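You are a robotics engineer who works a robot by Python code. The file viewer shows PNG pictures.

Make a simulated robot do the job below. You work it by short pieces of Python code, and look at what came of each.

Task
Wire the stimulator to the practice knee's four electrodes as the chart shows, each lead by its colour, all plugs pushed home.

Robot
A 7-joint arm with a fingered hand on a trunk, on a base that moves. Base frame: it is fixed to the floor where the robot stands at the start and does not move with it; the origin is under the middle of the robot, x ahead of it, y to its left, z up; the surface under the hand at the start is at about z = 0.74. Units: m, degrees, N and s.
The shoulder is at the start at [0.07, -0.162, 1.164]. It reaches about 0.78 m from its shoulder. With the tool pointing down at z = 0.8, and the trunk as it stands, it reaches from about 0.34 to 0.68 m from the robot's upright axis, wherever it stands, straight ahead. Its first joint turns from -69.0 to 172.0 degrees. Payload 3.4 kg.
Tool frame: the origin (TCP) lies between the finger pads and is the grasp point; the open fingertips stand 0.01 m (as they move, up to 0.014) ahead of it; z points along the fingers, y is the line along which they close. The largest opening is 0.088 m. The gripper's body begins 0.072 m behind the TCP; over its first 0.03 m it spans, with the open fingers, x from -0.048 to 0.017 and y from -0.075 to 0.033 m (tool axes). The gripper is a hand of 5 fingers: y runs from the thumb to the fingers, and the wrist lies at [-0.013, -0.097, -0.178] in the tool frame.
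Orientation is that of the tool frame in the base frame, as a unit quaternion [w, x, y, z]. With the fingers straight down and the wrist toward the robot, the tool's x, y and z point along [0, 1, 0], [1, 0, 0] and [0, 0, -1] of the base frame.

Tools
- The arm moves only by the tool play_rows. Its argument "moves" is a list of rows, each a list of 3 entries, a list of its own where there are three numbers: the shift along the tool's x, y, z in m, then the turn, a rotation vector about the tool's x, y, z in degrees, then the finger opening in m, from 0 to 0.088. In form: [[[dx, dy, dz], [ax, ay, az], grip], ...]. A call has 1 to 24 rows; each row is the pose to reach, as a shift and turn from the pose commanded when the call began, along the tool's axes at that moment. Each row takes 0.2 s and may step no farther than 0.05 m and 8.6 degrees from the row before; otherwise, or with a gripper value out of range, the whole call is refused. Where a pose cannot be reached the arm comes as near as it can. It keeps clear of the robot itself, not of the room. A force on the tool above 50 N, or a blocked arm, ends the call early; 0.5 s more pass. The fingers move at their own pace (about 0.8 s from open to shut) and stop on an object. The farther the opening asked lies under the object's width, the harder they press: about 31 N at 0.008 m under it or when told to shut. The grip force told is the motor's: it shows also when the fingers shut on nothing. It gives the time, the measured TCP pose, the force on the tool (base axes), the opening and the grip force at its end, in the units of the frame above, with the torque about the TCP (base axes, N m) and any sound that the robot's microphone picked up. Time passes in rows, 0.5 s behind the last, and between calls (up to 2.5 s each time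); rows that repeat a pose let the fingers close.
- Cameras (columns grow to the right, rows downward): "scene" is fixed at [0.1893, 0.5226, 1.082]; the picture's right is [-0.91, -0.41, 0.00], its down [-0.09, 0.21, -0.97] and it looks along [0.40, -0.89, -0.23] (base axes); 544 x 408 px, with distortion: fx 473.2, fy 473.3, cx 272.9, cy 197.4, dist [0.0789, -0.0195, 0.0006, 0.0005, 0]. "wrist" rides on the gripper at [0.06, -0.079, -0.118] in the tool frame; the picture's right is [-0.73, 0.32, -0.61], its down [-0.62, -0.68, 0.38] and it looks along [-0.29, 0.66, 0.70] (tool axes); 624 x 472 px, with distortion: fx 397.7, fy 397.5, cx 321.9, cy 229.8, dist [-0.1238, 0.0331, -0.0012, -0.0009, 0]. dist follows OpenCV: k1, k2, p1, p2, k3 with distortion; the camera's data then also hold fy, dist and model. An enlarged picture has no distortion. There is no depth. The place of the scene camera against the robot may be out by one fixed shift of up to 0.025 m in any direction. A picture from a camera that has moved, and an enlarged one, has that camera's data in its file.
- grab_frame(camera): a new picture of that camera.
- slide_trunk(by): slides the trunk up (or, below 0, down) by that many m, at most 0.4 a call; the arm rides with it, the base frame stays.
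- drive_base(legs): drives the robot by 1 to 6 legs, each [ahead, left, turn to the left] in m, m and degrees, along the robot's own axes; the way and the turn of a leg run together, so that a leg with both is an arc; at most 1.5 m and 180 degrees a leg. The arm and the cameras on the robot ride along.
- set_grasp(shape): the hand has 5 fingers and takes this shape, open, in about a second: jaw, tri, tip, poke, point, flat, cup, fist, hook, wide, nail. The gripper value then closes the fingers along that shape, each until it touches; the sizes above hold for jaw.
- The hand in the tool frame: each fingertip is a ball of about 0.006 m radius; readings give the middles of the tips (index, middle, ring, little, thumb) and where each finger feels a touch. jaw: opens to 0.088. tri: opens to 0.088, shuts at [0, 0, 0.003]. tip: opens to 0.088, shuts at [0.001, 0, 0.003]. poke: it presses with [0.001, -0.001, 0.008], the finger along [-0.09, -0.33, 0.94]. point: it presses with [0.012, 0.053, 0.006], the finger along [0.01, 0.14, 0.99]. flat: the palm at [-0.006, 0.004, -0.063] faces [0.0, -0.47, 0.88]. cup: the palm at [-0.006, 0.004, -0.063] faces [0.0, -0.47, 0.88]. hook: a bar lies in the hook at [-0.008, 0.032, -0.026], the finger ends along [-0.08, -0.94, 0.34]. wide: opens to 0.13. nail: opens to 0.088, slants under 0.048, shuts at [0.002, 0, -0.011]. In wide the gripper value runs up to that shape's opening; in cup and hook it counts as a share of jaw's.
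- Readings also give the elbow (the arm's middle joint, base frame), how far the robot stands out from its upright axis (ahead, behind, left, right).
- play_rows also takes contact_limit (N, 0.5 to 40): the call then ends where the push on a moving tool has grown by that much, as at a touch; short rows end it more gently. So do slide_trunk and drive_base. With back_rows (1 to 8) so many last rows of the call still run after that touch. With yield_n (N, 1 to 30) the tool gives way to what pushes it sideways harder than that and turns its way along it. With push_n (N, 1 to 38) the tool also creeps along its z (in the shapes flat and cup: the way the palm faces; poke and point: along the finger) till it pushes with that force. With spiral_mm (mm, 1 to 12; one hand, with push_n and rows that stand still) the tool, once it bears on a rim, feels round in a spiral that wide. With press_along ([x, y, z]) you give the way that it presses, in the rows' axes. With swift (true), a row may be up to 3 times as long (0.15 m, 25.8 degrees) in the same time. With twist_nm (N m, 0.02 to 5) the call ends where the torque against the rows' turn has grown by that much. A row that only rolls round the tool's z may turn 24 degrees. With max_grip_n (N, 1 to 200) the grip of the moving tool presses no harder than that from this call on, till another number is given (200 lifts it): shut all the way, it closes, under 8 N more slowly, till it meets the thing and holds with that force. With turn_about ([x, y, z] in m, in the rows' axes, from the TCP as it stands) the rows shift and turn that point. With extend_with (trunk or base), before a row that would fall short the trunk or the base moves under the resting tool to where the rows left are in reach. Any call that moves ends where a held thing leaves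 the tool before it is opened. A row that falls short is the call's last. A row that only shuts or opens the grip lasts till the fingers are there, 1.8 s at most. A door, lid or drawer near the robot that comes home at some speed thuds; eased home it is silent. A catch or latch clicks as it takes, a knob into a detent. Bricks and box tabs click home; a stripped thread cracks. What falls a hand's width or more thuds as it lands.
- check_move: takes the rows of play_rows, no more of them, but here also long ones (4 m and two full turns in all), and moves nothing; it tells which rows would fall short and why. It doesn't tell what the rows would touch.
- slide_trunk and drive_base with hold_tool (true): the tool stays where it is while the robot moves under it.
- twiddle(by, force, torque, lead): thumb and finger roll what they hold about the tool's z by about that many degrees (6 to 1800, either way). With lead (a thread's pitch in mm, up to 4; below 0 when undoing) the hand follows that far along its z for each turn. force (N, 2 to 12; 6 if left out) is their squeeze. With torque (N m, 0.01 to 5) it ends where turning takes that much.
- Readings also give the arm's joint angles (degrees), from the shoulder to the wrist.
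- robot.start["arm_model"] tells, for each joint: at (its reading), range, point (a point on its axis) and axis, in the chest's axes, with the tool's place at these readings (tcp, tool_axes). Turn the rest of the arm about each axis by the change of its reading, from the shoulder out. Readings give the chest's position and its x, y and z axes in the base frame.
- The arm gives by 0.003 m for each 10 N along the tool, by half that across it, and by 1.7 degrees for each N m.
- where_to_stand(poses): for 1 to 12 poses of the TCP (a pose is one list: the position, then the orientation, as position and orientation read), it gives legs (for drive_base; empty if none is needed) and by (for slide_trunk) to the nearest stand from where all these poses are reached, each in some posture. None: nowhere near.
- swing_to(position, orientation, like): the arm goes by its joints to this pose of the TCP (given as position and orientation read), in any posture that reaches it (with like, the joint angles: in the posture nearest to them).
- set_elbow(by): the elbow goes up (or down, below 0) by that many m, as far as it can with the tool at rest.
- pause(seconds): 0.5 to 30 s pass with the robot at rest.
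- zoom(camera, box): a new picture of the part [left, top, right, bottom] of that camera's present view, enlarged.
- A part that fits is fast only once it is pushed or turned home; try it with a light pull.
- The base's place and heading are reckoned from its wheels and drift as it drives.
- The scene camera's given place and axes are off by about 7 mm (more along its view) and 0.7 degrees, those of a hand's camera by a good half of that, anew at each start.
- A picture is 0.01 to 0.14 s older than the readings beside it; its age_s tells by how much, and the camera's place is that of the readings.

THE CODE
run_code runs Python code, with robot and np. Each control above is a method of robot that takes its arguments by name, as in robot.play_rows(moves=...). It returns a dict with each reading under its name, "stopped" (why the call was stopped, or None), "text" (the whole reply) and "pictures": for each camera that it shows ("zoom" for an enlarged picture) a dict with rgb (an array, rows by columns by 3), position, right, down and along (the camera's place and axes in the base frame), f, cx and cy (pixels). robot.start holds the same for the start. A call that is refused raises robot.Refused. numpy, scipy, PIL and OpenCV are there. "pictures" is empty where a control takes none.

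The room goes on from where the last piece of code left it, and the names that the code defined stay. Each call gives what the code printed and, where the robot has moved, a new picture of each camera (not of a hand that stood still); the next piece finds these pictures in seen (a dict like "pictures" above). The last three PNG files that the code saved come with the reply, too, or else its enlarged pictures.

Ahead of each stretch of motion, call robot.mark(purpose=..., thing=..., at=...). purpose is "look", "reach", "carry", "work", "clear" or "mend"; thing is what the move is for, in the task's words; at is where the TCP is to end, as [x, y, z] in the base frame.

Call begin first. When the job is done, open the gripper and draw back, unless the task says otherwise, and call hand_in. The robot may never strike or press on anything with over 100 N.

Request:
begin()

```text
The code runs in /workdir/runs/start0.
clock: 0.0
position: [0.3402, -0.4285, 1.0238]
orientation: [0.0, 0.707, 0.707, 0.0]
wrist_force: [-0.5, 0.3, -1.1]
wrist_torque: [-0.03, -0.01, 0.05]
grip_width: 0.0874
finger_force: 0.1
shape: jaw
fingertips: [[0.0048, 0.0484, 0.0017], [-0.0092, 0.0507, 0.0031], [-0.0229, 0.0492, 0.0001], [-0.0352, 0.0484, -0.0157], [0.0006, -0.05, 0.0013]]
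joint angles: [33.3, 123.8, -51.3, 121.8, 103.2, -28.7, 8.1]
elbow: [0.0013, -0.4321, 1.3024]
trunk travel left (down, up): [-0.65, 0.29]
robot x, y, heading: [-0.0014, -0.0041, -0.2]
stands out: [0.404, 0.261, 0.261, 0.511]
chest position: [-0.0002, -0.0025, 1.1625]
chest axes: [[1.0, 0.0, 0.0004], [0.0, 1.0, 0.0024], [-0.0004, -0.0024, 1.0]]
at 0 s; pictures: scene, wrist
```

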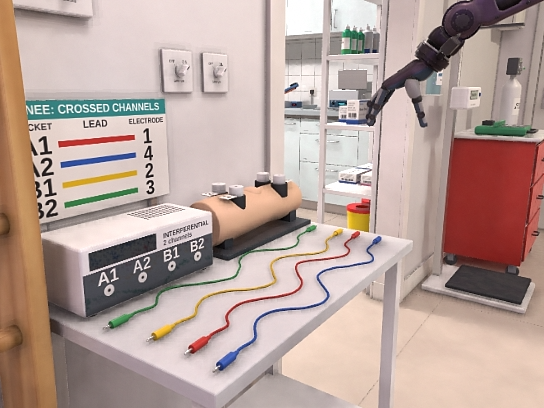

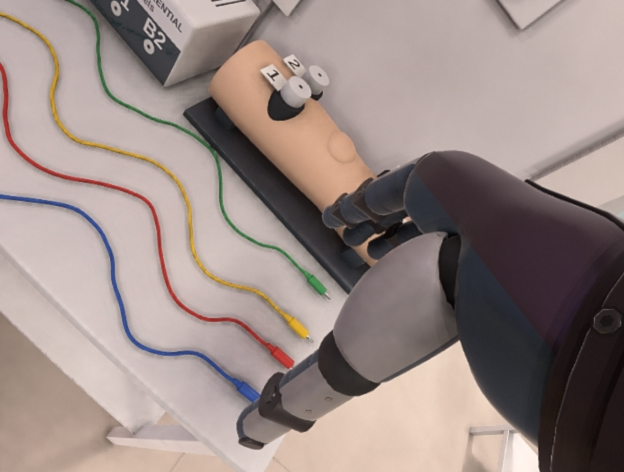

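```python
import json
from PIL import Image
print({k:(v if k!='pictures' else list(v)) for k,v in robot.start.items() if k!='text'})
for c,p in robot.start['pictures'].items():
    print(c,{k:v for k,v in p.items() if k!='rgb'})
z=robot.zoom(camera='scene',box=[0,85,200,235])
z2=robot.zoom(camera='scene',box=[180,150,330,262])
z3=robot.zoom(camera='scene',box=[60,230,270,387])
print(z['text'])
```

```text
{'stopped': None, 'clock': 0.0, 'position': [0.3402, -0.4285, 1.0238], 'orientation': [0.0, 0.707, 0.707, 0.0], 'wrist_force': [-0.5, 0.3, -1.1], 'wrist_torque': [-0.03, -0.01, 0.05], 'grip_width': 0.0874, 'finger_force': 0.1, 'shape': 'jaw', 'fingertips': [[0.0048, 0.0484, 0.0017], [-0.0092, 0.0507, 0.0031], [-0.0229, 0.0492, 0.0001], [-0.0352, 0.0484, -0.0157], [0.0006, -0.05, 0.0013]], 'joint angles': [33.3, 123.8, -51.3, 121.8, 103.2, -28.7, 8.1], 'elbow': [0.0013, -0.4321, 1.3024], 'trunk travel left (down, up)': [-0.65, 0.29], 'robot x, y, heading': [-0.0014, -0.0041, -0.2], 'stands out': [0.404, 0.261, 0.261, 0.511], 'chest position': [-0.0002, -0.0025, 1.1625], 'chest axes': [[1.0, 0.0, 0.0004], [0.0, 1.0, 0.0024], [-0.0004, -0.0024, 1.0]], 'pictures': ['scene', 'wrist'], 'arm_model': {'at': [33.25, 123.85, -51.31, 121.8, 103.22, -28.69, 8.13], 'range': [[-66.0, 170.0], [-23.0, 147.0], [-147.0, 147.0], [2.0, 144.0], [-164.0, 164.0], [-81.0, 81.0], [-172.0, 172.0]], 'point': [[0.0704, -0.0923, 0.0002], [0.0704, -0.1588, 0.0004], [0.0421, -0.2357, 0.0437], [0.0012, -0.4275, 0.1393], [0.0827, -0.4485, 0.1129], [0.2438, -0.4366, 0.0392], [0.2769, -0.4367, -0.0048]], 'axis': [[0.0, -1.0, 0.0024], [-0.8365, -0.0013, -0.548], [-0.3053, -0.8294, 0.4679], [0.3683, 0.3503, 0.8612], [0.9072, 0.0672, -0.4154], [0.1138, -0.9896, 0.0883], [0.6013, -0.0022, -0.799]], 'slides':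 [False, False, False, False, False, False, False], 'tcp': [0.3405, -0.4245, -0.1387], 'tool_axes': [[-0.0007, 1.0, -0.0033], [1.0, 0.0007, -0.0006], [-0.0006, -0.0033, -1.0]]}}
scene {'position': array([0.1893, 0.5226, 1.082 ]), 'right': array([-0.9125, -0.4092,  0.    ]), 'down': array([-0.094 ,  0.2097, -0.9732]), 'along': array([ 0.3982, -0.888 , -0.2298]), 'f': 473.2, 'cx': 272.9, 'cy': 197.4, 'fy': 473.3, 'dist': array([ 0.0789, -0.0195,  0.0006,  0.0005,  0.    ]), 'model': 'radial', 'age_s': 0.103}
wrist {'position': array([ 0.261 , -0.3689,  1.1406]), 'right': array([ 0.3233, -0.7267,  0.6061]), 'down': array([-0.6811, -0.6234, -0.3841]), 'along': array([ 0.6571, -0.2886, -0.6964]), 'f': 397.7, 'cx': 321.9, 'cy': 229.8, 'fy': 397.5, 'dist': array([-0.1238,  0.0331, -0.0012, -0.0009,  0.    ]), 'model': 'radial', 'age_s': 0.115}
2.74 times; it has an f, cx and cy of its own
at 0 s; pictures: 002_zoom.png, 003_zoom.png, 004_zoom.png
```

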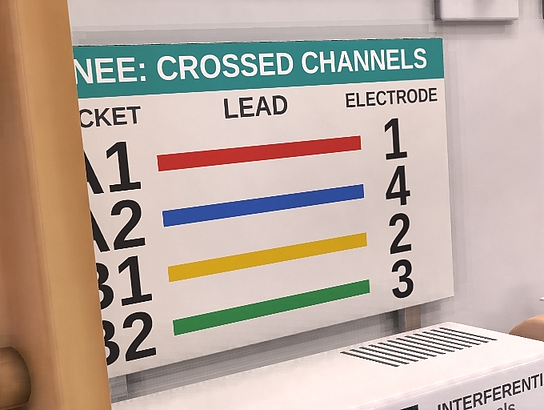

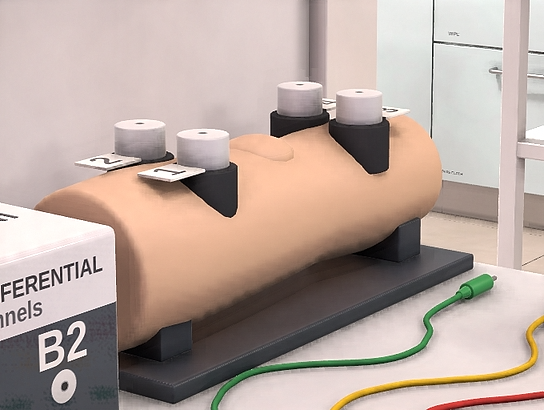

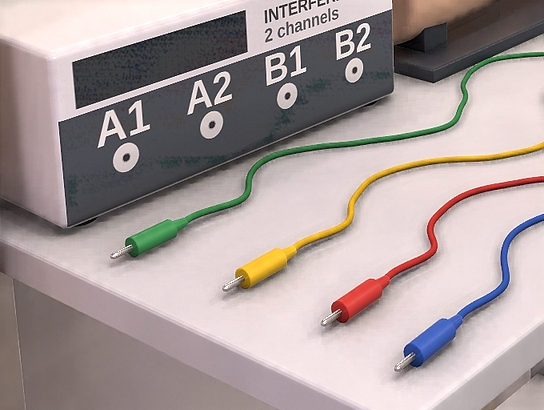

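```python
import cv2
from scipy.spatial.transform import Rotation as Rot
def save(p,name,scale=1):
    im=Image.fromarray(p['rgb'] if isinstance(p,dict) else p)
    if scale!=1: im=im.resize((int(im.width*scale),int(im.height*scale)),Image.LANCZOS)
    im.save(name)
def ray(p,u,v):
    if 'dist' in p and p['dist'] is not None:
        K=np.array([[p['f'],0,p['cx']],[0,p.get('fy',p['f']),p['cy']],[0,0,1.]])
        x,y=cv2.undistortPoints(np.array([[[u,v]]],float),K,np.array(p['dist'],float))[0,0]
    else:
        x=(u-p['cx'])/p['f'];y=(v-p['cy'])/p.get('fy',p['f'])
    d=x*np.array(p['right'])+y*np.array(p['down'])+np.array(p['along'])
    return np.array(p['position'],float),d/np.linalg.norm(d)
def onz(p,u,v,z):
    o,d=ray(p,u,v);return o+d*(z-o[2])/d[2]
def tri(rs):
    A=np.zeros((3,3));b=np.zeros(3)
    for o,d in rs:
        M=np.eye(3)-np.outer(d,d);A+=M;b+=M@o
    x=np.linalg.solve(A,b)
    return x,[round(float(np.linalg.norm(np.cross(x-o,d))),4) for o,d in rs]
def proj(p,X):
    X=np.atleast_2d(X)-np.array(p['position'])
    c=np.stack([X@np.array(p['right']),X@np.array(p['down']),X@np.array(p['along'])],1)
    K=np.array([[p['f'],0,p['cx']],[0,p.get('fy',p['f']),p['cy']],[0,0,1.]])
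    d=np.array(p['dist'],float) if p.get('dist') is not None else np.zeros(5)
    return cv2.projectPoints(c,np.zeros(3),np.zeros(3),K,d)[0][:,0]
np.set_printoptions(precision=4,suppress=True)
Z={}
Z['s_far']=robot.zoom(camera='scene',box=[295,205,395,280])['pictures']['zoom']
Z['w_plugs']=robot.zoom(camera='wrist',box=[200,260,400,411])['pictures']['zoom']
Z['w_el']=robot.zoom(camera='wrist',box=[235,30,365,128])['pictures']['zoom']
print({k:v for k,v in Z['w_el'].items() if k!='rgb'},Z['w_el']['rgb'].shape)
```

```text
{'position': array([ 0.261 , -0.3689,  1.1406]), 'right': array([ 0.3233, -0.7267,  0.6061]), 'down': array([-0.6811, -0.6234, -0.3841]), 'along': array([ 0.6571, -0.2886, -0.6964]), 'f': 1796.7, 'cx': 414.1, 'cy': 934.7, 'age_s': 0.115} (471, 624, 3)
at 0 s; pictures: 005_zoom.png, 006_zoom.png, 007_zoom.png
```

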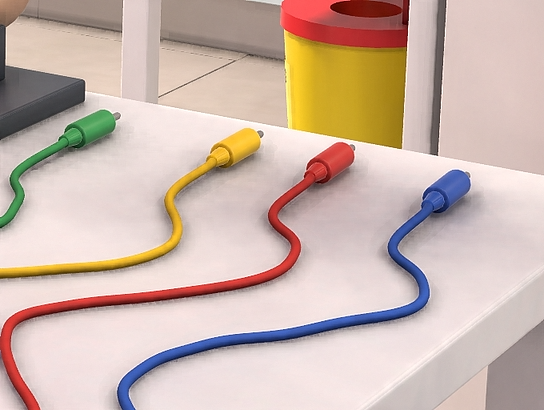

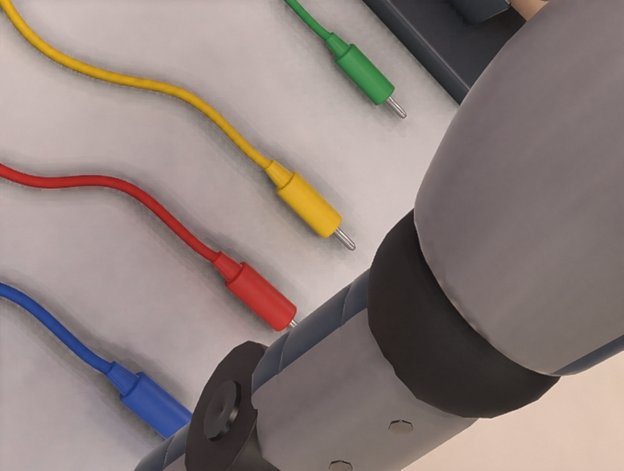

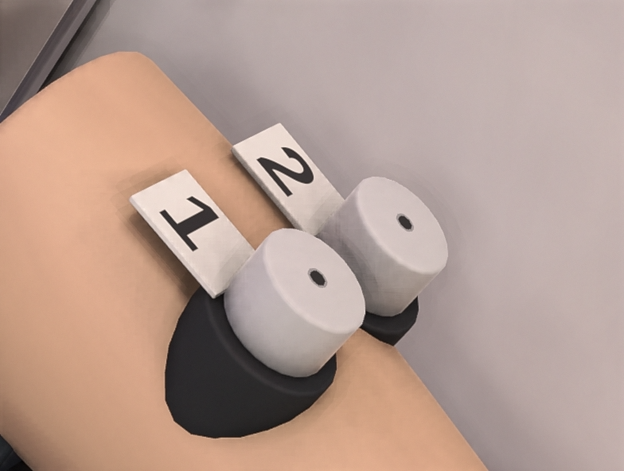

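```python
Z['s_el34']=robot.zoom(camera='scene',box=[245,163,305,208])['pictures']['zoom']
Z['s_el12']=robot.zoom(camera='scene',box=[190,170,260,222])['pictures']['zoom']
Z['w_sock']=robot.zoom(camera='wrist',box=[80,0,230,113])['pictures']['zoom']
```

```text
at 0 s; pictures: 008_zoom.png, 009_zoom.png, 010_zoom.png
```

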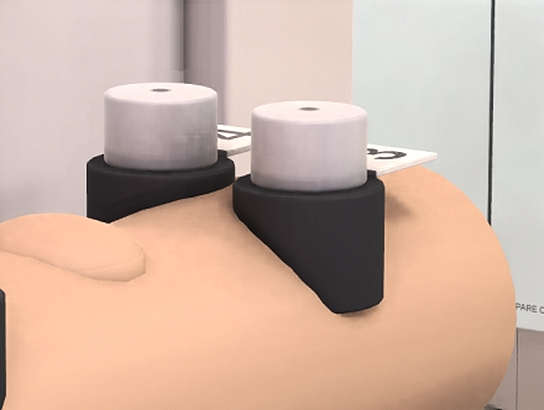

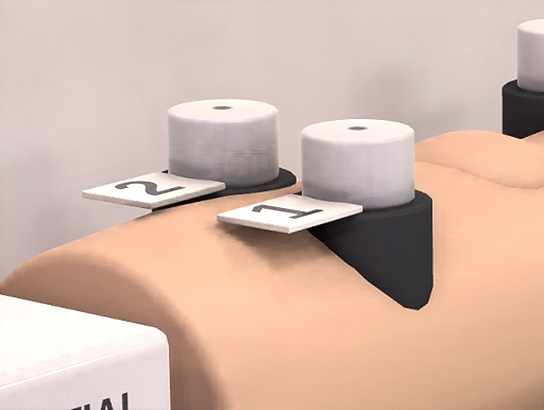

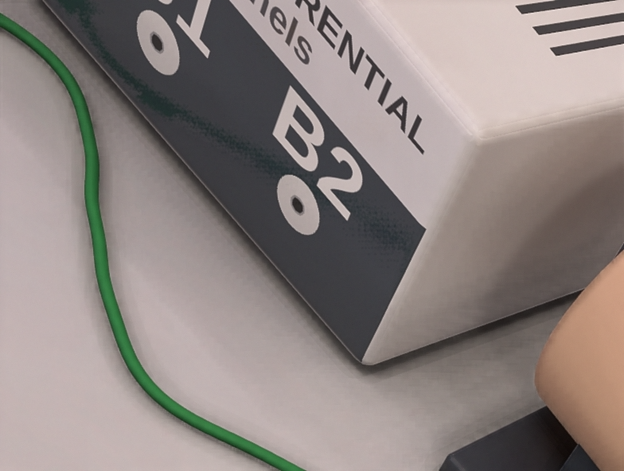

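```python
Z['s_sock']=robot.zoom(camera='scene',box=[90,230,220,327])['pictures']['zoom']
Z['s_gy']=robot.zoom(camera='scene',box=[95,285,195,360])['pictures']['zoom']
Z['s_rb']=robot.zoom(camera='scene',box=[170,315,260,382])['pictures']['zoom']
```

```text
at 0 s; pictures: 011_zoom.png, 012_zoom.png, 013_zoom.png
```

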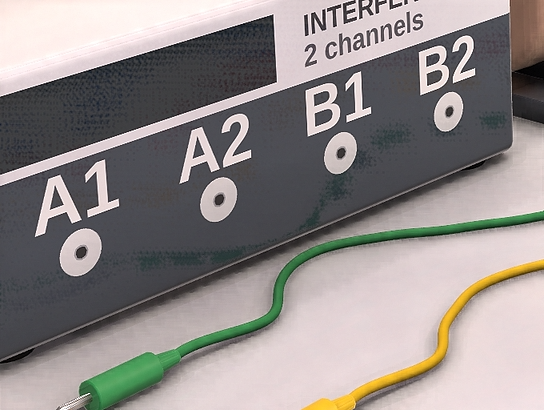

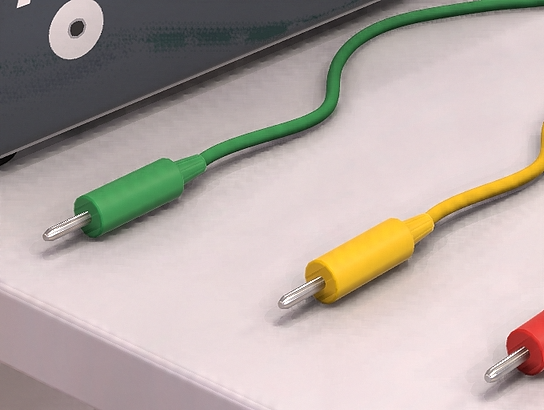

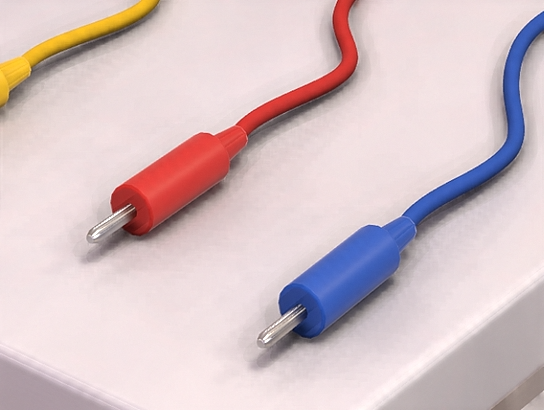

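```python
S0=robot.start['pictures']['scene'];W0=robot.start['pictures']['wrist']
pairs={'E1':(('s_el12',357,128),('w_el',317.5,277)),
'E2':(('s_el12',224,107),('w_el',404.5,222)),
'B2':(('s_sock',450,112),('w_sock',297,205)),
'B1':(('s_sock',340.5,153),('w_sock',157,42)),
'gtip':(('s_far',119,116),('w_plugs',404,116)),
'ytip':(('s_far',262,133),('w_plugs',353,248)),
'gback':(('s_far',62,144),('w_plugs',327,38)),
'yback':(('s_far',210,163),('w_plugs',270,165)),
'rback':(('s_far',306,180),('w_plugs',216,258)),
'bback':(('s_far',427,208),('w_plugs',110,370)),
}
for k,v in pairs.items():
    print(k,*tri([ray(Z[n],u,w) for n,u,w in v]))
```

```text
E1 [ 0.6819 -0.3788  0.8642] [0.0018, 0.0018]
E2 [ 0.7308 -0.3877  0.8646] [0.0016, 0.0016]
B2 [ 0.669  -0.2018  0.7616] [0.0032, 0.0032]
B1 [ 0.6827 -0.1382  0.7622] [0.0036, 0.0036]
gtip [ 0.5646 -0.5964  0.7267] [0.0025, 0.0025]
ytip [ 0.4941 -0.5963  0.7271] [0.0031, 0.0031]
gback [ 0.5735 -0.5448  0.7259] [0.0033, 0.0033]
yback [ 0.5033 -0.5456  0.726 ] [0.0034, 0.0034]
rback [ 0.4574 -0.5418  0.7252] [0.0044, 0.0044]
bback [ 0.3997 -0.5225  0.7267] [0.0044, 0.0044]
at 0 s; pictures: none, as the robot has not moved
```

```python
def Rq(q): return Rot.from_quat([q[1],q[2],q[3],q[0]]).as_matrix()
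def qR(R):
    q=Rot.from_matrix(R).as_quat();return [float(q[3]),float(q[0]),float(q[1]),float(q[2])]
st=robot.start
R=Rq(st['orientation']);P=np.array(st['position'])
tips=P+np.array(st['fingertips'])@R.T
Z['s_hand']=robot.zoom(camera='scene',box=[350,60,450,135])['pictures']['zoom']
im=Z['s_hand']['rgb'].copy()
pp=proj(Z['s_hand'],tips);print(tips,pp)
im=cv2.resize(im,None,fx=2,fy=2,interpolation=cv2.INTER_CUBIC)
for u,v in pp: cv2.circle(im,(int(u*2),int(v*2)),3,(255,0,0),-1)
save(im,'a.png')
im=W0['rgb'].copy();im=cv2.resize(im,None,fx=2,fy=2,interpolation=cv2.INTER_CUBIC)
for u,v in proj(W0,tips): cv2.circle(im,(int(u*2),int(v*2)),3,(255,0,0),-1)
save(im,'b.png')
save(S0,'c.png',2.2)
```

```text
[[ 0.3886 -0.4237  1.0221]
 [ 0.3909 -0.4377  1.0207]
 [ 0.3894 -0.4514  1.0237]
 [ 0.3886 -0.4637  1.0395]
 [ 0.2902 -0.4279  1.0225]] [[153.3496 306.103 ]
 [155.0571 307.5761]
 [167.4591 297.2569]
 [178.7405 252.3859]
 [440.6846 311.6846]]
at 0 s; pictures: a.png, b.png, c.png
```

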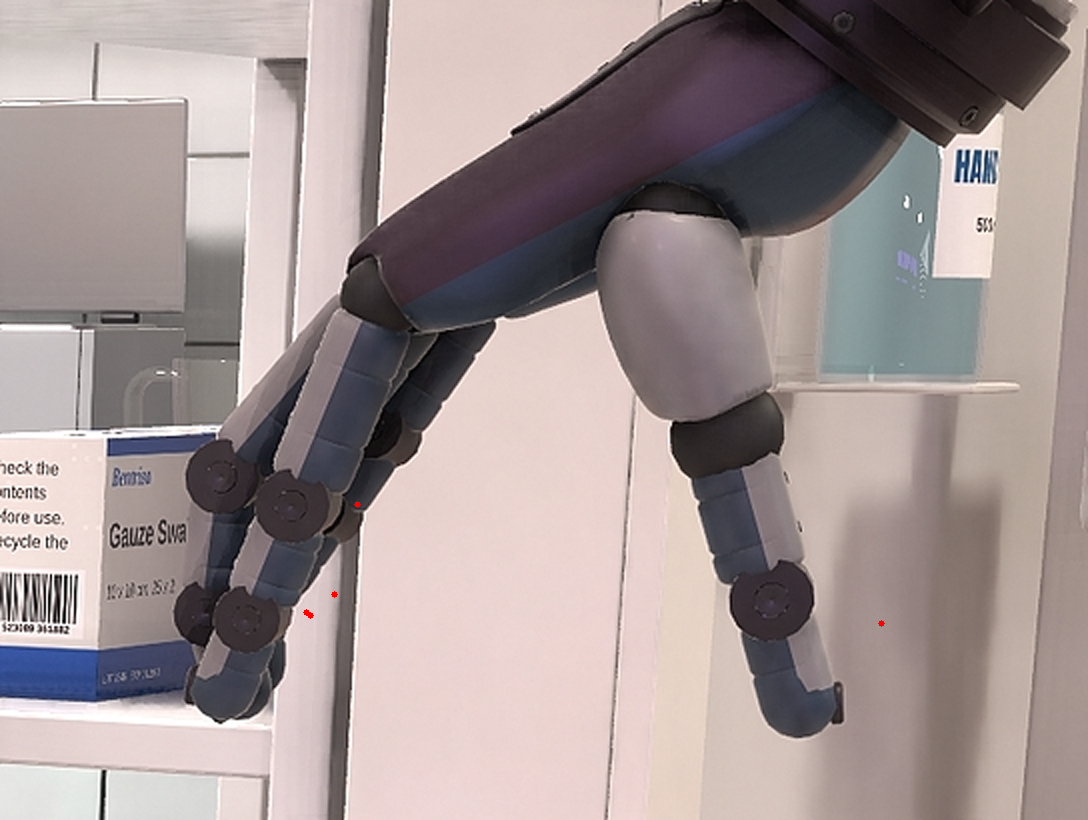

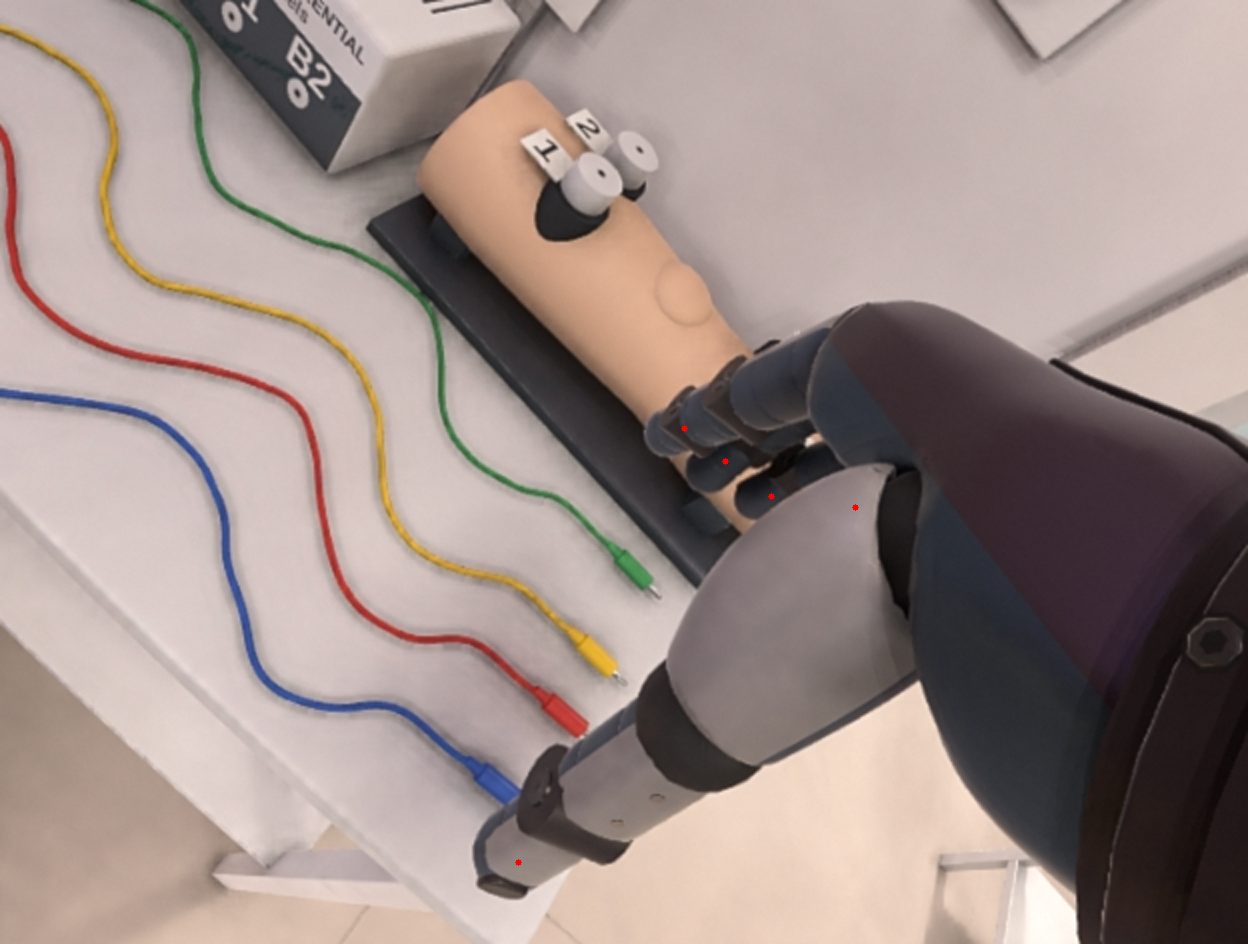

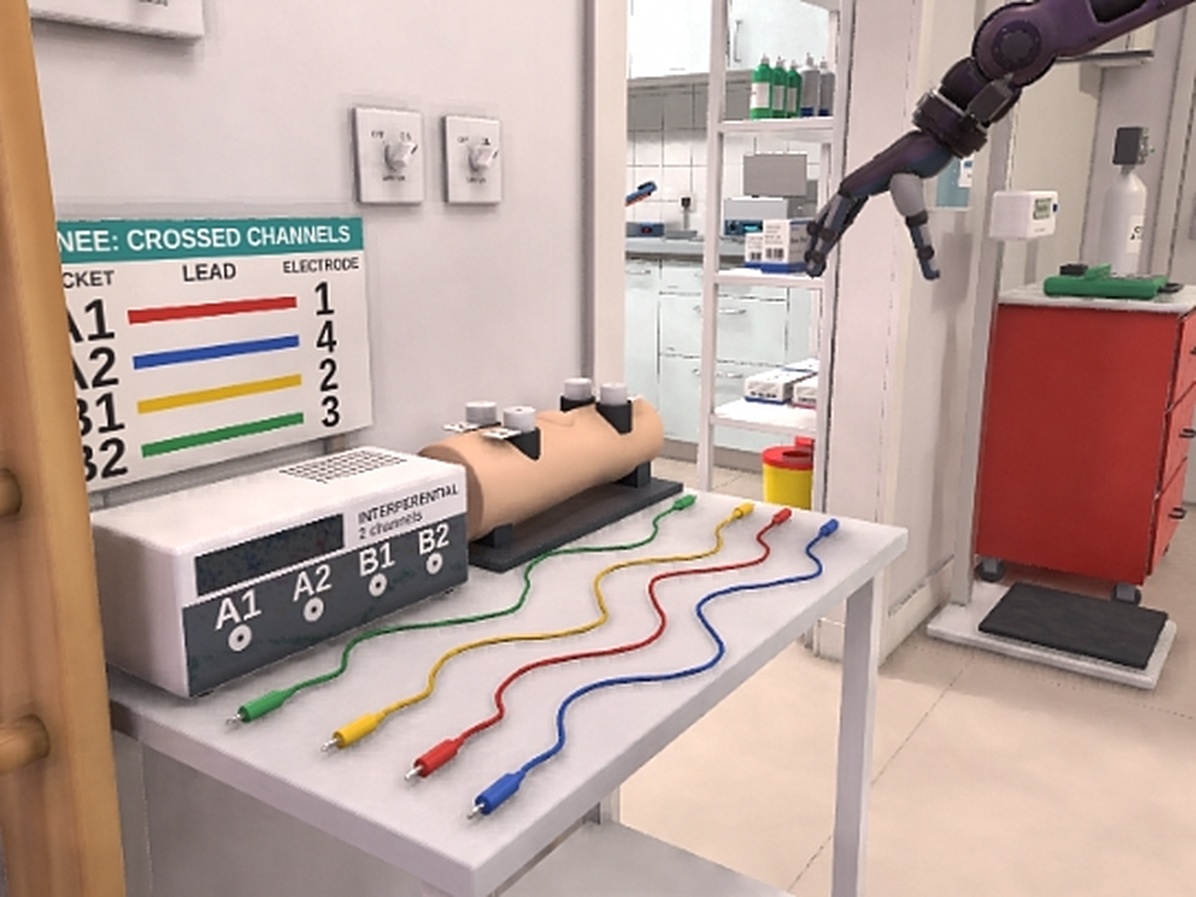

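```python
from scipy.optimize import least_squares
def tag(p,cam,rd=None):
    p['cam']=cam
    if rd is not None: p['P']=np.array(rd['position']);p['R']=Rq(rd['orientation'])
    return p
for k in Z: tag(Z[k],'scene' if k[0]=='s' else 'wrist',st)
Z['S0']=tag(S0,'scene',st);Z['W0']=tag(W0,'wrist',st)
CAL={'scene':np.zeros(6),'wrist':np.zeros(6)}
def corr(p,cal=None):
    c=(cal or CAL)[p['cam']]
    A=np.stack([p['right'],p['down'],p['along']],1).astype(float)
    U,_,Vt=np.linalg.svd(A);A=U@Vt
    q=dict(p)
    q['position']=np.array(p['position'])+A@c[:3]
    A2=A@Rot.from_rotvec(c[3:]).as_matrix()
    q['right'],q['down'],q['along']=A2.T
    return q
OBS=[] # (pointname, picture, u, v, sigma native px)
for k,v in pairs.items():
    for n,u,w in v: OBS.append((k,n,u,w,0.3 if k[0] in 'EB' else 0.6))
FIX={'idx0':tips[0],'thb0':tips[4],'mid0':tips[1]}
OBS+=[('idx0','s_hand',228/2,688/2,0.8),('thb0','s_hand',797/2,700/2,0.8)]
def nat(p): return p['f']/(473.2 if p['cam']=='scene' else 397.7)
def BA(extra=None,verbose=True,init={}):
    names=sorted({o[0] for o in OBS if o[0] not in FIX})
    x0=[CAL['scene'],CAL['wrist']]
    for n in names:
        x0.append(tri([ray(corr(Z[o[1]]),o[2],o[3]) for o in OBS if o[0]==n])[0])
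    x0=np.concatenate(x0)
    def un(x):
        pts={n:x[12+3*i:15+3*i] for i,n in enumerate(names)};pts.update(FIX)
        return {'scene':x[:6],'wrist':x[6:12]},pts
    def f(x):
        cal,pts=un(x);r=[]
        cs={n:corr(Z[n],cal) for n in {o[1] for o in OBS}}
        for n,pn,u,v,s in OBS:
            r+=list((proj(cs[pn],pts[n])[0]-[u,v])/nat(Z[pn])/s)
        r+=list(x[:3]/0.015)+list(x[3:6]/np.radians(0.5))+list(x[6:9]/0.003)+list(x[9:12]/np.radians(0.3))
        if extra: r+=list(extra(pts))
        return np.array(r)
    s=least_squares(f,x0,x_scale=0.001)
    cal,pts=un(s.x);CAL.update(cal)
    if verbose:
        print('cal',cal['scene'][:3],np.degrees(cal['scene'][3:]),cal['wrist'][:3],np.degrees(cal['wrist'][3:]),'cost',s.cost)
        for n in names: print(n,pts[n])
        print([(o[0],o[1],np.round(s.fun[2*i:2*i+2],1).tolist()) for i,o in enumerate(OBS) if np.abs(s.fun[2*i:2*i+2]).max()>1.5])
    return pts
def ex(p):
    zs=[p[k][2] for k in ['gtip','ytip','gback','yback','rback','bback']]
    return [(np.mean(zs)-0.747)/0.004]+[(z-np.mean(zs))/0.001 for z in zs]+[(p['E1'][2]-p['E2'][2])/0.0003,(p['B1'][2]-p['B2'][2])/0.0003]
PT=BA(ex)
zp=np.mean([PT[k][2] for k in ['gtip','ytip']])
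C=lambda n:corr(Z[n])
for n,pn,u,v in [('gtip','s_gy',45,236),('gface','s_gy',88,216),('gend','s_gy',175,174),('gback','s_gy',203,161),('ytip','s_gy',280,304),('yface','s_gy',320,281),('yback','s_gy',430,221),('rtip','s_rb',89,238),('rface','s_rb',131,210),('rback','s_rb',242,131),('btip','s_rb',260,343),('bface','s_rb',302,310),('bback','s_rb',408,222)]:
    print('near',n,onz(C(pn),u,v,zp))
for n,u,v in [('tFL',475,868),('tFR',907,530),('tBL',110,705),('tR',690,490),('stimL',190,697),('stimR',467,580),('kneeFL',502,573),('kneeFR',683,490)]:
    print(n,onz(C('S0'),u/2.2,v/2.2,zp-0.0075))
for n,u,v in [('A1',81,252),('A2',219,199)]: print(n,onz(C('s_sock'),u,v,PT['B1'][2]))
for n,u,v in [('E3',309,108.5),('E4',160.5,90)]: print(n,onz(C('s_el34'),u,v,PT['E1'][2]))
```

```text
cal [ 0.0179 -0.0102  0.0067] [ 0.123  -0.0696 -0.4191] [ 0.002  -0.0002 -0.0045] [0.0344 0.1171 0.2219] cost 5.051327416990425
B1 [ 0.6672 -0.1464  0.7771]
B2 [ 0.6531 -0.2083  0.7771]
E1 [ 0.6636 -0.3795  0.8788]
E2 [ 0.7118 -0.3882  0.8789]
bback [ 0.3883 -0.5165  0.7473]
gback [ 0.556  -0.5379  0.747 ]
gtip [ 0.5479 -0.5877  0.7474]
rback [ 0.4433 -0.5345  0.7469]
yback [ 0.4883 -0.5385  0.7472]
ytip [ 0.4798 -0.5875  0.7476]
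[]
near gtip [0.6568 0.033  0.7475]
near gface [0.6543 0.0198 0.7475]
near gend [ 0.6494 -0.0089  0.7475]
near gback [ 0.6476 -0.0184  0.7475]
near ytip [0.5782 0.0347 0.7475]
near yface [0.5763 0.0212 0.7475]
near yback [ 0.5695 -0.0167  0.7475]
near rtip [0.5117 0.041  0.7475]
near rface [0.5098 0.0276 0.7475]
near rback [ 0.5056 -0.0121  0.7475]
near btip [0.4575 0.0591 0.7475]
near bface [0.4558 0.0453 0.7475]
near bback [0.452  0.0061 0.7475]
tFL [0.4369 0.0863 0.74  ]
tFR [ 0.3149 -0.5953  0.74  ]
tBL [0.7583 0.0348 0.74  ]
tR [ 0.573  -0.6379  0.74  ]
stimL [0.7172 0.0046 0.74  ]
stimR [ 0.6592 -0.2684  0.74  ]
kneeFL [ 0.639  -0.2976  0.74  ]
kneeFR [ 0.5806 -0.6342  0.74  ]
A1 [ 0.6945 -0.0224  0.7771]
A2 [ 0.6811 -0.0848  0.7771]
E3 [ 0.6342 -0.5462  0.8788]
E4 [ 0.6825 -0.5538  0.8788]
at 0 s; pictures: none, as the robot has not moved
```

```python
def Rz(a): return Rot.from_euler('z',a,degrees=True).as_matrix()
def Rx(a): return Rot.from_euler('x',a,degrees=True).as_matrix()
def Ry(a): return Rot.from_euler('y',a,degrees=True).as_matrix()
R0=np.array([[0,1,0],[1,0,0],[0,0,-1.]])
NEAR={'g':([0.6543,0.0198],-10.1),'y':([0.5763,0.0212],-9.6),'r':([0.5098,0.0276],-6.6),'b':([0.4558,0.0453],-5.9)}
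SOCK={'g':np.array([0.6531,-0.2083,0.7771]),'y':np.array([0.6672,-0.1464,0.7771]),'b':np.array([0.6811,-0.0848,0.7771]),'r':np.array([0.6945,-0.0224,0.7771])}
def pose(p,R): return [float(x) for x in p]+qR(R)
for roll in (0,-15,-28):
    ps=[]
    for c,(f,a) in NEAR.items():
        R=Rz(a)@R0; ps.append(pose(np.array(f+[0.75])-0.02*R[:,0],R))
        R=Rz(-102.6)@R0@Rx(-roll); ps.append(pose(SOCK[c]-0.02*R[:,0],R))
    r=robot.where_to_stand(poses=ps);print(roll,R@np.array([-0.013,-0.097,-0.178]),r['text'])
robot.mark(purpose='reach',thing='green lead, stimulator-end plug',at=[0.651,0.0,0.75])
r=robot.set_grasp(shape='tri');print(r['text'])
```

```text
0 [0.0085 0.0975 0.178 ] legs: [[0.525, 0.45, 0.0]]
by: 0.0
-15 [-0.0023  0.0493  0.197 ] legs: [[0.15, 0.0, 0.0]]
by: -0.1
-28 [-0.0122  0.0049  0.2027] legs: [[0.15, 0.0, 0.0]]
by: -0.1
clock: 0.9
position: [0.3403, -0.4284, 1.0236]
orientation: [-0.001, 0.707, 0.707, 0.001]
wrist_force: [-0.4, 0.0, 0.5]
wrist_torque: [0.03, -0.03, -0.04]
grip_width: 0.0865
finger_force: 0.1
shape: tri
fingertips: [[0.0072, 0.0487, 0.0021], [-0.0071, 0.0499, 0.0035], [-0.0209, -0.0073, -0.0419], [-0.0306, -0.0069, -0.0456], [0.0006, -0.05, 0.0013]]
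joint angles: [33.3, 123.8, -51.4, 121.8, 103.3, -28.7, 8.1]
elbow: [0.0013, -0.4321, 1.3024]
trunk travel left (down, up): [-0.65, 0.29]
robot x, y, heading: [-0.0014, -0.0041, -0.2]
stands out: [0.404, 0.261, 0.261, 0.512]
chest position: [-0.0002, -0.0025, 1.1625]
chest axes: [[1.0, 0.0, 0.0004], [0.0, 1.0, 0.0024], [-0.0004, -0.0024, 1.0]]
at 1 s; pictures: scene, wrist
```

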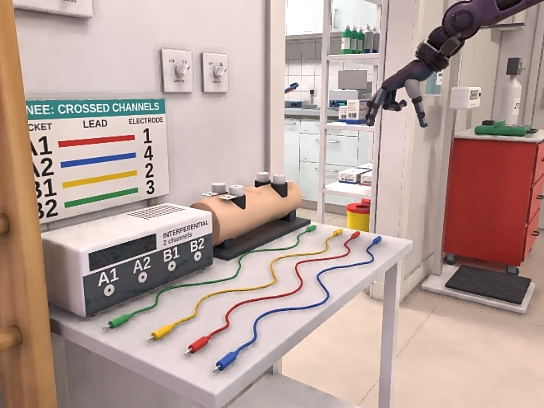

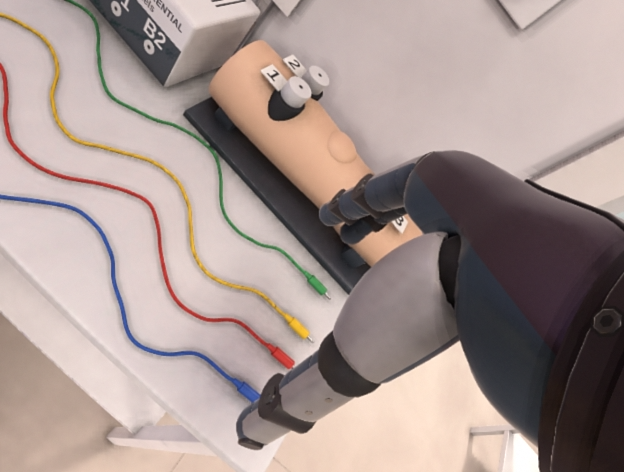

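```python
AM=robot.start['arm_model']
AX=np.array(AM['axis']);AX/=np.linalg.norm(AX,axis=1)[:,None];PTS=np.array(AM['point']);Q0=np.array(AM['at']);RNG=np.array(AM['range'])
TA=np.array(AM['tool_axes']).T;TCP0=np.array(AM['tcp'])
def rod(a,t):
    K=np.array([[0,-a[2],a[1]],[a[2],0,-a[0]],[-a[1],a[0],0]]);return np.eye(3)+np.sin(t)*K+(1-np.cos(t))*K@K
def fk(q):
    R=np.eye(3);t=np.zeros(3);ps=[];ax=[]
    for i in range(7):
        ps.append(R@PTS[i]+t);ax.append(R@AX[i])
        Ri=rod(AX[i],np.radians(q[i]-Q0[i]))
        t=t+R@(PTS[i]-Ri@PTS[i]);R=R@Ri
    return R@TCP0+t,R@TA,np.array(ps),np.array(ax)
def ik(p,R,q0,chest,hd=0,it=80,center=0.15):
    Rc=Rz(hd);p=Rc.T@(np.array(p)-chest);R=Rc.T@R
    q=np.array(q0,float);mid=RNG.mean(1);half=(RNG[:,1]-RNG[:,0])/2
    for k in range(it):
        t,Rt,ps,ax=fk(q)
        e=np.r_[p-t,0.25*Rot.from_matrix(R@Rt.T).as_rotvec()]
        J=np.r_[np.cross(ax,t-ps).T,0.25*ax.T]
        Ji=J.T@np.linalg.inv(J@J.T+1e-4*np.eye(6))
        u=(q-mid)/half
        dq=Ji@e+(np.eye(7)-np.linalg.pinv(J)@J)@(-center*u**5)*(k<it-10)
        dq*=min(1,0.3/np.abs(dq).max()) if np.abs(dq).max()>0 else 1
        q=np.clip(q+np.degrees(dq),RNG[:,0],RNG[:,1])
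    return q,np.linalg.norm(e),Rc@ps[3]+chest,Rc@ps[5]+chest
def marg(q): return np.minimum(q-RNG[:,0],RNG[:,1]-q).min()
for bx,by,hd,dz in [(0.12,0.0,0,-0.08),(0.13,0.08,-10,-0.06),(0.14,0.14,-10,-0.06),(0.14,0.14,-30,-0.06)]:
    ch=np.array([bx,by,1.1625+dz]);print('stand',bx,by,hd,dz)
    q=Q0
    for c,(f,a) in NEAR.items():
        R=Rz(a)@R0;q,e,el,wr=ik(np.array(f+[0.75])-0.02*R[:,0],R,q,ch,hd);print(' grasp',c,q.round(),round(e,4),el.round(2))
        for roll in (0,15,28):
            R=Rz(-102.6)@R0@Rx(roll);q2,e,el,wr=ik(SOCK[c]-0.02*R[:,0],R,q,ch,hd);print('    ins',roll,q2.round(),round(e,4),el.round(2))
```

```text
stand 0.12 0.0 0 -0.08
 grasp g [  82.   18. -111.   95.   41.  -73.  105.] 0.0 [ 0.49 -0.23  1.03]
    ins 0 [ 102.   18. -141.   81.   97.  -81.  158.] 0.0004 [ 0.49 -0.24  1.12]
    ins 15 [  99.   32. -128.   87.   91.  -77.  155.] 0.0 [ 0.46 -0.3   1.11]
    ins 28 [  94.   43. -117.   90.   88.  -73.  150.] 0.0 [ 0.43 -0.35  1.09]
 grasp y [  89.   16. -122.  113.   40.  -78.  124.] 0.0 [ 0.49 -0.22  1.06]
    ins 0 [ 101.    7. -142.   72.  106.  -81.  157.] 0.0017 [ 0.5  -0.18  1.12]
    ins 15 [  99.   21. -129.   81.   97.  -77.  158.] 0.0 [ 0.49 -0.25  1.11]
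    ins 28 [  94.   32. -119.   86.   92.  -72.  155.] 0.0 [ 0.47 -0.3   1.09]
 grasp r [  95.    8. -132.  125.   39.  -81.  141.] 0.0014 [ 0.5  -0.18  1.09]
    ins 0 [  91.  -18. -147.   34.  122.  -81.  145.] 0.0673 [ 0.48 -0.05  1.06]
    ins 15 [  94.   -1. -128.   56.  107.  -81.  155.] 0.001 [ 0.5  -0.13  1.09]
    ins 28 [  93.   10. -119.   68.  101.  -73.  158.] 0.0 [ 0.5  -0.19  1.08]
 grasp b [ 100.   -7. -138.  131.   44.  -81.  159.] 0.002 [ 0.49 -0.1   1.11]
    ins 0 [  99.   -6. -147.   58.  117.  -81.  153.] 0.01 [ 0.5  -0.11  1.1 ]
    ins 15 [  97.   10. -129.   71.  103.  -78.  158.] 0.0 [ 0.5  -0.19  1.1 ]
    ins 28 [  94.   22. -120.   79.   97.  -72.  158.] 0.0 [ 0.49 -0.25  1.09]
stand 0.13 0.08 -10 -0.06
 grasp g [ 70.  21. -98.  95.  32. -72.  89.] 0.0 [ 0.43 -0.22  1.  ]
    ins 0 [  95.   16. -135.   73.   89.  -81.  149.] 0.0005 [ 0.46 -0.21  1.11]
    ins 15 [  93.   28. -123.   77.   86.  -77.  143.] 0.0 [ 0.43 -0.26  1.1 ]
    ins 28 [  88.   37. -113.   78.   87.  -72.  136.] 0.0 [ 0.4  -0.3   1.08]
 grasp y [  78.   23. -114.  113.   30.  -77.  108.] 0.0 [ 0.44 -0.23  1.03]
    ins 0 [  95.    6. -138.   66.   97.  -81.  150.] 0.0016 [ 0.48 -0.15  1.11]
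    ins 15 [  93.   19. -125.   74.   91.  -77.  148.] 0.0 [ 0.45 -0.22  1.1 ]
    ins 28 [  89.   28. -115.   77.   90.  -72.  142.] 0.0 [ 0.43 -0.26  1.09]
 grasp r [  84.   20. -126.  127.   26.  -81.  122.] 0.0061 [ 0.45 -0.22  1.05]
    ins 0 [  89.  -19. -147.   37.  114.  -81.  142.] 0.0339 [ 0.47 -0.03  1.07]
    ins 15 [  90.   -2. -125.   56.   99.  -81.  149.] 0.0 [ 0.48 -0.11  1.09]
    ins 28 [  89.    8. -116.   65.   96.  -73.  149.] 0.0 [ 0.47 -0.16  1.08]
 grasp b [  94.    1. -142.  134.   28.  -81.  150.] 0.015 [ 0.48 -0.13  1.1 ]
    ins 0 [  94.   -6. -142.   56.  106.  -81.  148.] 0.007 [ 0.48 -0.09  1.1 ]
    ins 15 [  93.    9. -126.   67.   96.  -78.  150.] 0.0 [ 0.47 -0.17  1.1 ]
    ins 28 [  90.   19. -116.   73.   93.  -72.  147.] 0.0 [ 0.46 -0.21  1.09]
stand 0.14 0.14 -10 -0.06
 grasp g [ 65.  31. -91. 100.  29. -71.  81.] 0.0 [ 0.41 -0.21  0.99]
    ins 0 [  94.   26. -132.   74.   82.  -81.  144.] 0.0004 [ 0.45 -0.19  1.11]
    ins 15 [  91.   36. -121.   76.   82.  -77.  136.] 0.0 [ 0.41 -0.24  1.09]
    ins 28 [  87.   43. -111.   75.   86.  -72.  127.] 0.0 [ 0.39 -0.26  1.08]
 grasp y [  71.   37. -105.  118.   25.  -76.   97.] 0.0 [ 0.4  -0.23  1.01]
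    ins 0 [  95.   16. -135.   71.   89.  -81.  148.] 0.0006 [ 0.47 -0.14  1.11]
    ins 15 [  93.   28. -123.   76.   86.  -77.  143.] 0.0 [ 0.44 -0.2   1.1 ]
    ins 28 [  88.   36. -113.   77.   88.  -72.  135.] 0.0 [ 0.41 -0.23  1.08]
 grasp r [  70.   39. -112.  131.   18.  -81.  103.] 0.0087 [ 0.38 -0.24  1.01]
    ins 0 [  94.   -7. -142.   54.  106.  -81.  147.] 0.0084 [ 0.49 -0.03  1.1 ]
    ins 15 [  92.    8. -125.   65.   96.  -78.  149.] 0.0 [ 0.48 -0.1   1.1 ]
    ins 28 [  89.   18. -116.   71.   93.  -72.  146.] 0.0 [ 0.47 -0.15  1.09]
 grasp b [  78.   31. -129.  141.   14.  -81.  122.] 0.0547 [ 0.42 -0.21  1.03]
    ins 0 [  95.    5. -138.   65.   97.  -81.  149.] 0.002 [ 0.49 -0.09  1.11]
    ins 15 [  93.   18. -125.   72.   91.  -77.  147.] 0.0 [ 0.47 -0.15  1.1 ]
    ins 28 [  89.   27. -115.   76.   90.  -72.  142.] 0.0 [ 0.44 -0.2   1.09]
stand 0.14 0.14 -30 -0.06
 grasp g [ 65.   5. -91.  82.  31. -66.  68.] 0.0 [ 0.36 -0.17  0.97]
    ins 0 [  87.   -5. -129.   47.   84.  -81.  129.] 0.0049 [ 0.41 -0.14  1.07]
    ins 15 [  86.    4. -117.   51.   85.  -78.  123.] 0.0 [ 0.39 -0.19  1.07]
    ins 28 [  84.   10. -110.   50.   91.  -74.  114.] 0.0 [ 0.37 -0.21  1.06]
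 grasp y [  72.   13. -106.  104.   29.  -71.   88.] 0.0 [ 0.35 -0.21  1.  ]
    ins 0 [  87.  -15. -133.   40.   92.  -81.  130.] 0.0135 [ 0.42 -0.09  1.07]
    ins 15 [  86.   -3. -118.   49.   88.  -79.  128.] 0.0 [ 0.41 -0.15  1.07]
    ins 28 [  85.    4. -111.   51.   92.  -74.  122.] 0.0 [ 0.39 -0.18  1.06]
 grasp r [  73.   17. -112.  119.   24.  -76.   95.] 0.0 [ 0.34 -0.23  1.  ]
    ins 0 [ 71. -23. -86.   2.  40. -81. 117.] 0.1731 [ 0.42 -0.04  1.02]
    ins 15 [  80.  -23. -116.   24.   88.  -81.  126.] 0.0301 [ 0.43 -0.04  1.04]
    ins 28 [  82.  -14. -109.   40.   91.  -78.  128.] 0.0 [ 0.42 -0.09  1.05]
 grasp b [  78.   13. -123.  129.   20.  -81.  110.] 0.0063 [ 0.35 -0.22  1.02]
    ins 0 [  80.  -23. -128.   24.   87.  -81.  126.] 0.0411 [ 0.42 -0.04  1.04]
    ins 15 [  85.  -13. -119.   42.   90.  -81.  130.] 0.0022 [ 0.42 -0.1   1.06]
    ins 28 [  84.   -4. -111.   48.   92.  -76.  127.] 0.0 [ 0.41 -0.14  1.06]
at 1 s; pictures: none, as the robot has not moved
```

```python
import itertools,time
t0=time.time()
def evalstand(bx,by,hd,dz,roll,pr=False):
    ch=np.array([bx,by,1.1625+dz]);w=99;q=np.array([70,25,-98,95,32,-72,89.])
    for c,(f,a) in NEAR.items():
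        R=Rz(a)@R0;q,e,el,wr=ik(np.array(f+[0.75])-0.02*R[:,0],R,q,ch,hd,it=30)
        m=min(marg(q),q[3]-25) if e<5e-4 else -e*300;w=min(w,m)
        if pr: print(' grasp',c,q.round(),round(e,4),el.round(2))
        R=Rz(-102.6)@R0@Rx(roll);q2,e,el,wr=ik(SOCK[c]-0.02*R[:,0],R,q,ch,hd,it=30)
        m=min(marg(q2),q2[3]-25) if e<5e-4 else -e*300;w=min(w,m)
        if pr: print('    ins',roll,q2.round(),round(e,4),el.round(2))
    return w
res=[]
for n_,by,hd,dz in itertools.product([0.09,0.125],[0.05,0.12,0.2],[-10,0,10],[-0.03,0.02,0.07]):
    bx=(n_+0.176*by)/0.984
    res.append((round(evalstand(bx,by,hd,dz,25),1),round(bx,3),by,hd,dz))
res.sort(reverse=True);print(res[:14],time.time()-t0)
evalstand(*res[0][1:],25,True)
```

```text
[(np.float64(4.2), 0.127, 0.2, 10, 0.07), (np.float64(3.4), 0.163, 0.2, 10, 0.07), (np.float64(3.2), 0.127, 0.2, 10, 0.02), (np.float64(2.9), 0.127, 0.2, 0, 0.02), (np.float64(2.6), 0.163, 0.2, -10, 0.02), (np.float64(2.6), 0.127, 0.2, 0, 0.07), (np.float64(2.5), 0.163, 0.2, 0, 0.02), (np.float64(2.4), 0.163, 0.2, 10, 0.02), (np.float64(2.4), 0.163, 0.2, 0, 0.07), (np.float64(2.4), 0.127, 0.2, 0, -0.03), (np.float64(2.2), 0.127, 0.2, -10, -0.03), (np.float64(2.0), 0.127, 0.2, -10, 0.07), (np.float64(1.9), 0.127, 0.2, -10, 0.02), (np.float64(1.5), 0.127, 0.2, 10, -0.03)] 13.765596151351929
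 grasp g [ 46.  53. -90.  88.  14. -47.  94.] 0.0 [ 0.41 -0.15  1.09]
    ins 25 [ 46.  60. -75.  55.  73. -63. 112.] 0.0 [ 0.4  -0.17  1.12]
 grasp y [ 31.  60. -81. 104.   3. -56.  99.] 0.0 [ 0.36 -0.18  1.08]
    ins 25 [ 45.  56. -70.  62.  66. -69. 122.] 0.0 [ 0.41 -0.16  1.1 ]
 grasp r [ 18.  63. -74. 114.  -6. -60. 100.] 0.0 [ 0.33 -0.19  1.08]
    ins 25 [ 50.  44. -72.  65.  60. -77. 136.] 0.0 [ 0.45 -0.1   1.08]
 grasp b [  4.  61. -68. 121. -15. -66. 100.] 0.0 [ 0.29 -0.19  1.06]
    ins 25 [ 43.  49. -62.  65.  57. -76. 128.] 0.0 [ 0.42 -0.13  1.08]
at 1 s; pictures: none, as the robot has not moved
```

```python
def Rplug(yaw,tilt,roll=0): return Rz(yaw)@R0@Rx(roll)@Ry(tilt)
print(Rplug(0,12).T@np.array([0,1,0]))
def evalstand(bx,by,hd,dz,roll,tilt,pr=False):
    ch=np.array([bx,by,1.1625+dz]);w=99;q=np.array([70,25,-98,95,32,-72,89.])
    for c,(f,a) in NEAR.items():
        R=Rplug(a,tilt);q,e,el,wr=ik(np.array(f+[0.75])-0.02*R[:,0],R,q,ch,hd,it=30)
        m=min(marg(q),q[3]-25) if e<5e-4 else -e*300;w=min(w,m)
        if pr: print(' grasp',c,q.round(),round(e,4),el.round(2))
        R=Rplug(-102.6,tilt,roll);q2,e,el,wr=ik(SOCK[c]-0.02*R[:,0],R,q,ch,hd,it=30)
        m=min(marg(q2),q2[3]-25) if e<5e-4 else -e*300;w=min(w,m)
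        if pr: print('    ins',roll,q2.round(),round(e,4),el.round(2),wr.round(2))
    return float(w)
res=[]
for n_,by,hd,dz,roll in itertools.product([0.085,0.12],[0.0,0.06,0.12],[0,10],[-0.05,0.0,0.05],[15,28]):
    bx=(n_+0.176*by)/0.984
    res.append((round(evalstand(bx,by,hd,dz,roll,10),1),round(bx,3),by,hd,dz,roll))
res.sort(reverse=True);print(res[:24])
evalstand(*res[0][1:],10,True)
```

```text
[0.9781 0.     0.2079]
[(1.2, 0.108, 0.12, 10, 0.0, 28), (1.2, 0.108, 0.12, 0, 0.0, 28), (0.5, 0.108, 0.12, 10, 0.05, 28), (0.0, 0.143, 0.12, 0, 0.0, 28), (-0.2, 0.143, 0.12, 10, 0.0, 28), (-0.3, 0.108, 0.12, 10, -0.05, 28), (-0.6, 0.108, 0.12, 0, -0.05, 28), (-0.6, 0.108, 0.12, 0, -0.05, 15), (-0.7, 0.143, 0.12, 10, 0.05, 28), (-0.7, 0.108, 0.12, 0, 0.05, 28), (-1.1, 0.108, 0.12, 10, -0.05, 15), (-1.3, 0.097, 0.06, 0, 0.0, 28), (-1.4, 0.143, 0.12, 0, 0.05, 28), (-2.6, 0.108, 0.12, 10, 0.0, 15), (-2.6, 0.097, 0.06, 10, 0.05, 28), (-2.7, 0.108, 0.12, 0, 0.0, 15), (-2.7, 0.097, 0.06, 10, 0.0, 28), (-3.5, 0.143, 0.12, 10, -0.05, 28), (-5.1, 0.133, 0.06, 10, 0.0, 28), (-5.1, 0.133, 0.06, 0, 0.0, 28), (-5.4, 0.143, 0.12, 10, 0.0, 15), (-5.4, 0.108, 0.12, 10, 0.05, 15), (-5.5, 0.133, 0.06, 10, 0.05, 28), (-5.7, 0.143, 0.12, 10, -0.05, 15)]
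 grasp g [ 52.  52. -87.  97.  21. -52.  96.] 0.0 [ 0.41 -0.22  1.03]
    ins 28 [ 49.  67. -72.  84.  63. -69. 140.] 0.0 [ 0.37 -0.27  1.07] [ 0.59 -0.19  0.97]
 grasp y [ 40.  58. -81. 114.  11. -61. 101.] 0.0 [ 0.37 -0.25  1.02]
    ins 28 [ 51.  60. -71.  86.  59. -75. 147.] 0.0 [ 0.39 -0.25  1.06] [ 0.61 -0.13  0.97]
 grasp r [ 28.  60. -76. 125.   2. -66. 102.] 0.0 [ 0.34 -0.26  1.01]
    ins 28 [ 61.  43. -82.  81.  59. -80. 160.] 0.0 [ 0.45 -0.17  1.05] [ 0.63 -0.    0.97]
 grasp b [ 14.  57. -69. 132.  -7. -74. 100.] 0.0 [ 0.3  -0.26  0.98]
    ins 28 [ 54.  52. -73.  85.  57. -80. 153.] 0.0 [ 0.42 -0.22  1.04] [ 0.62 -0.07  0.97]
at 1 s; pictures: none, as the robot has not moved
```

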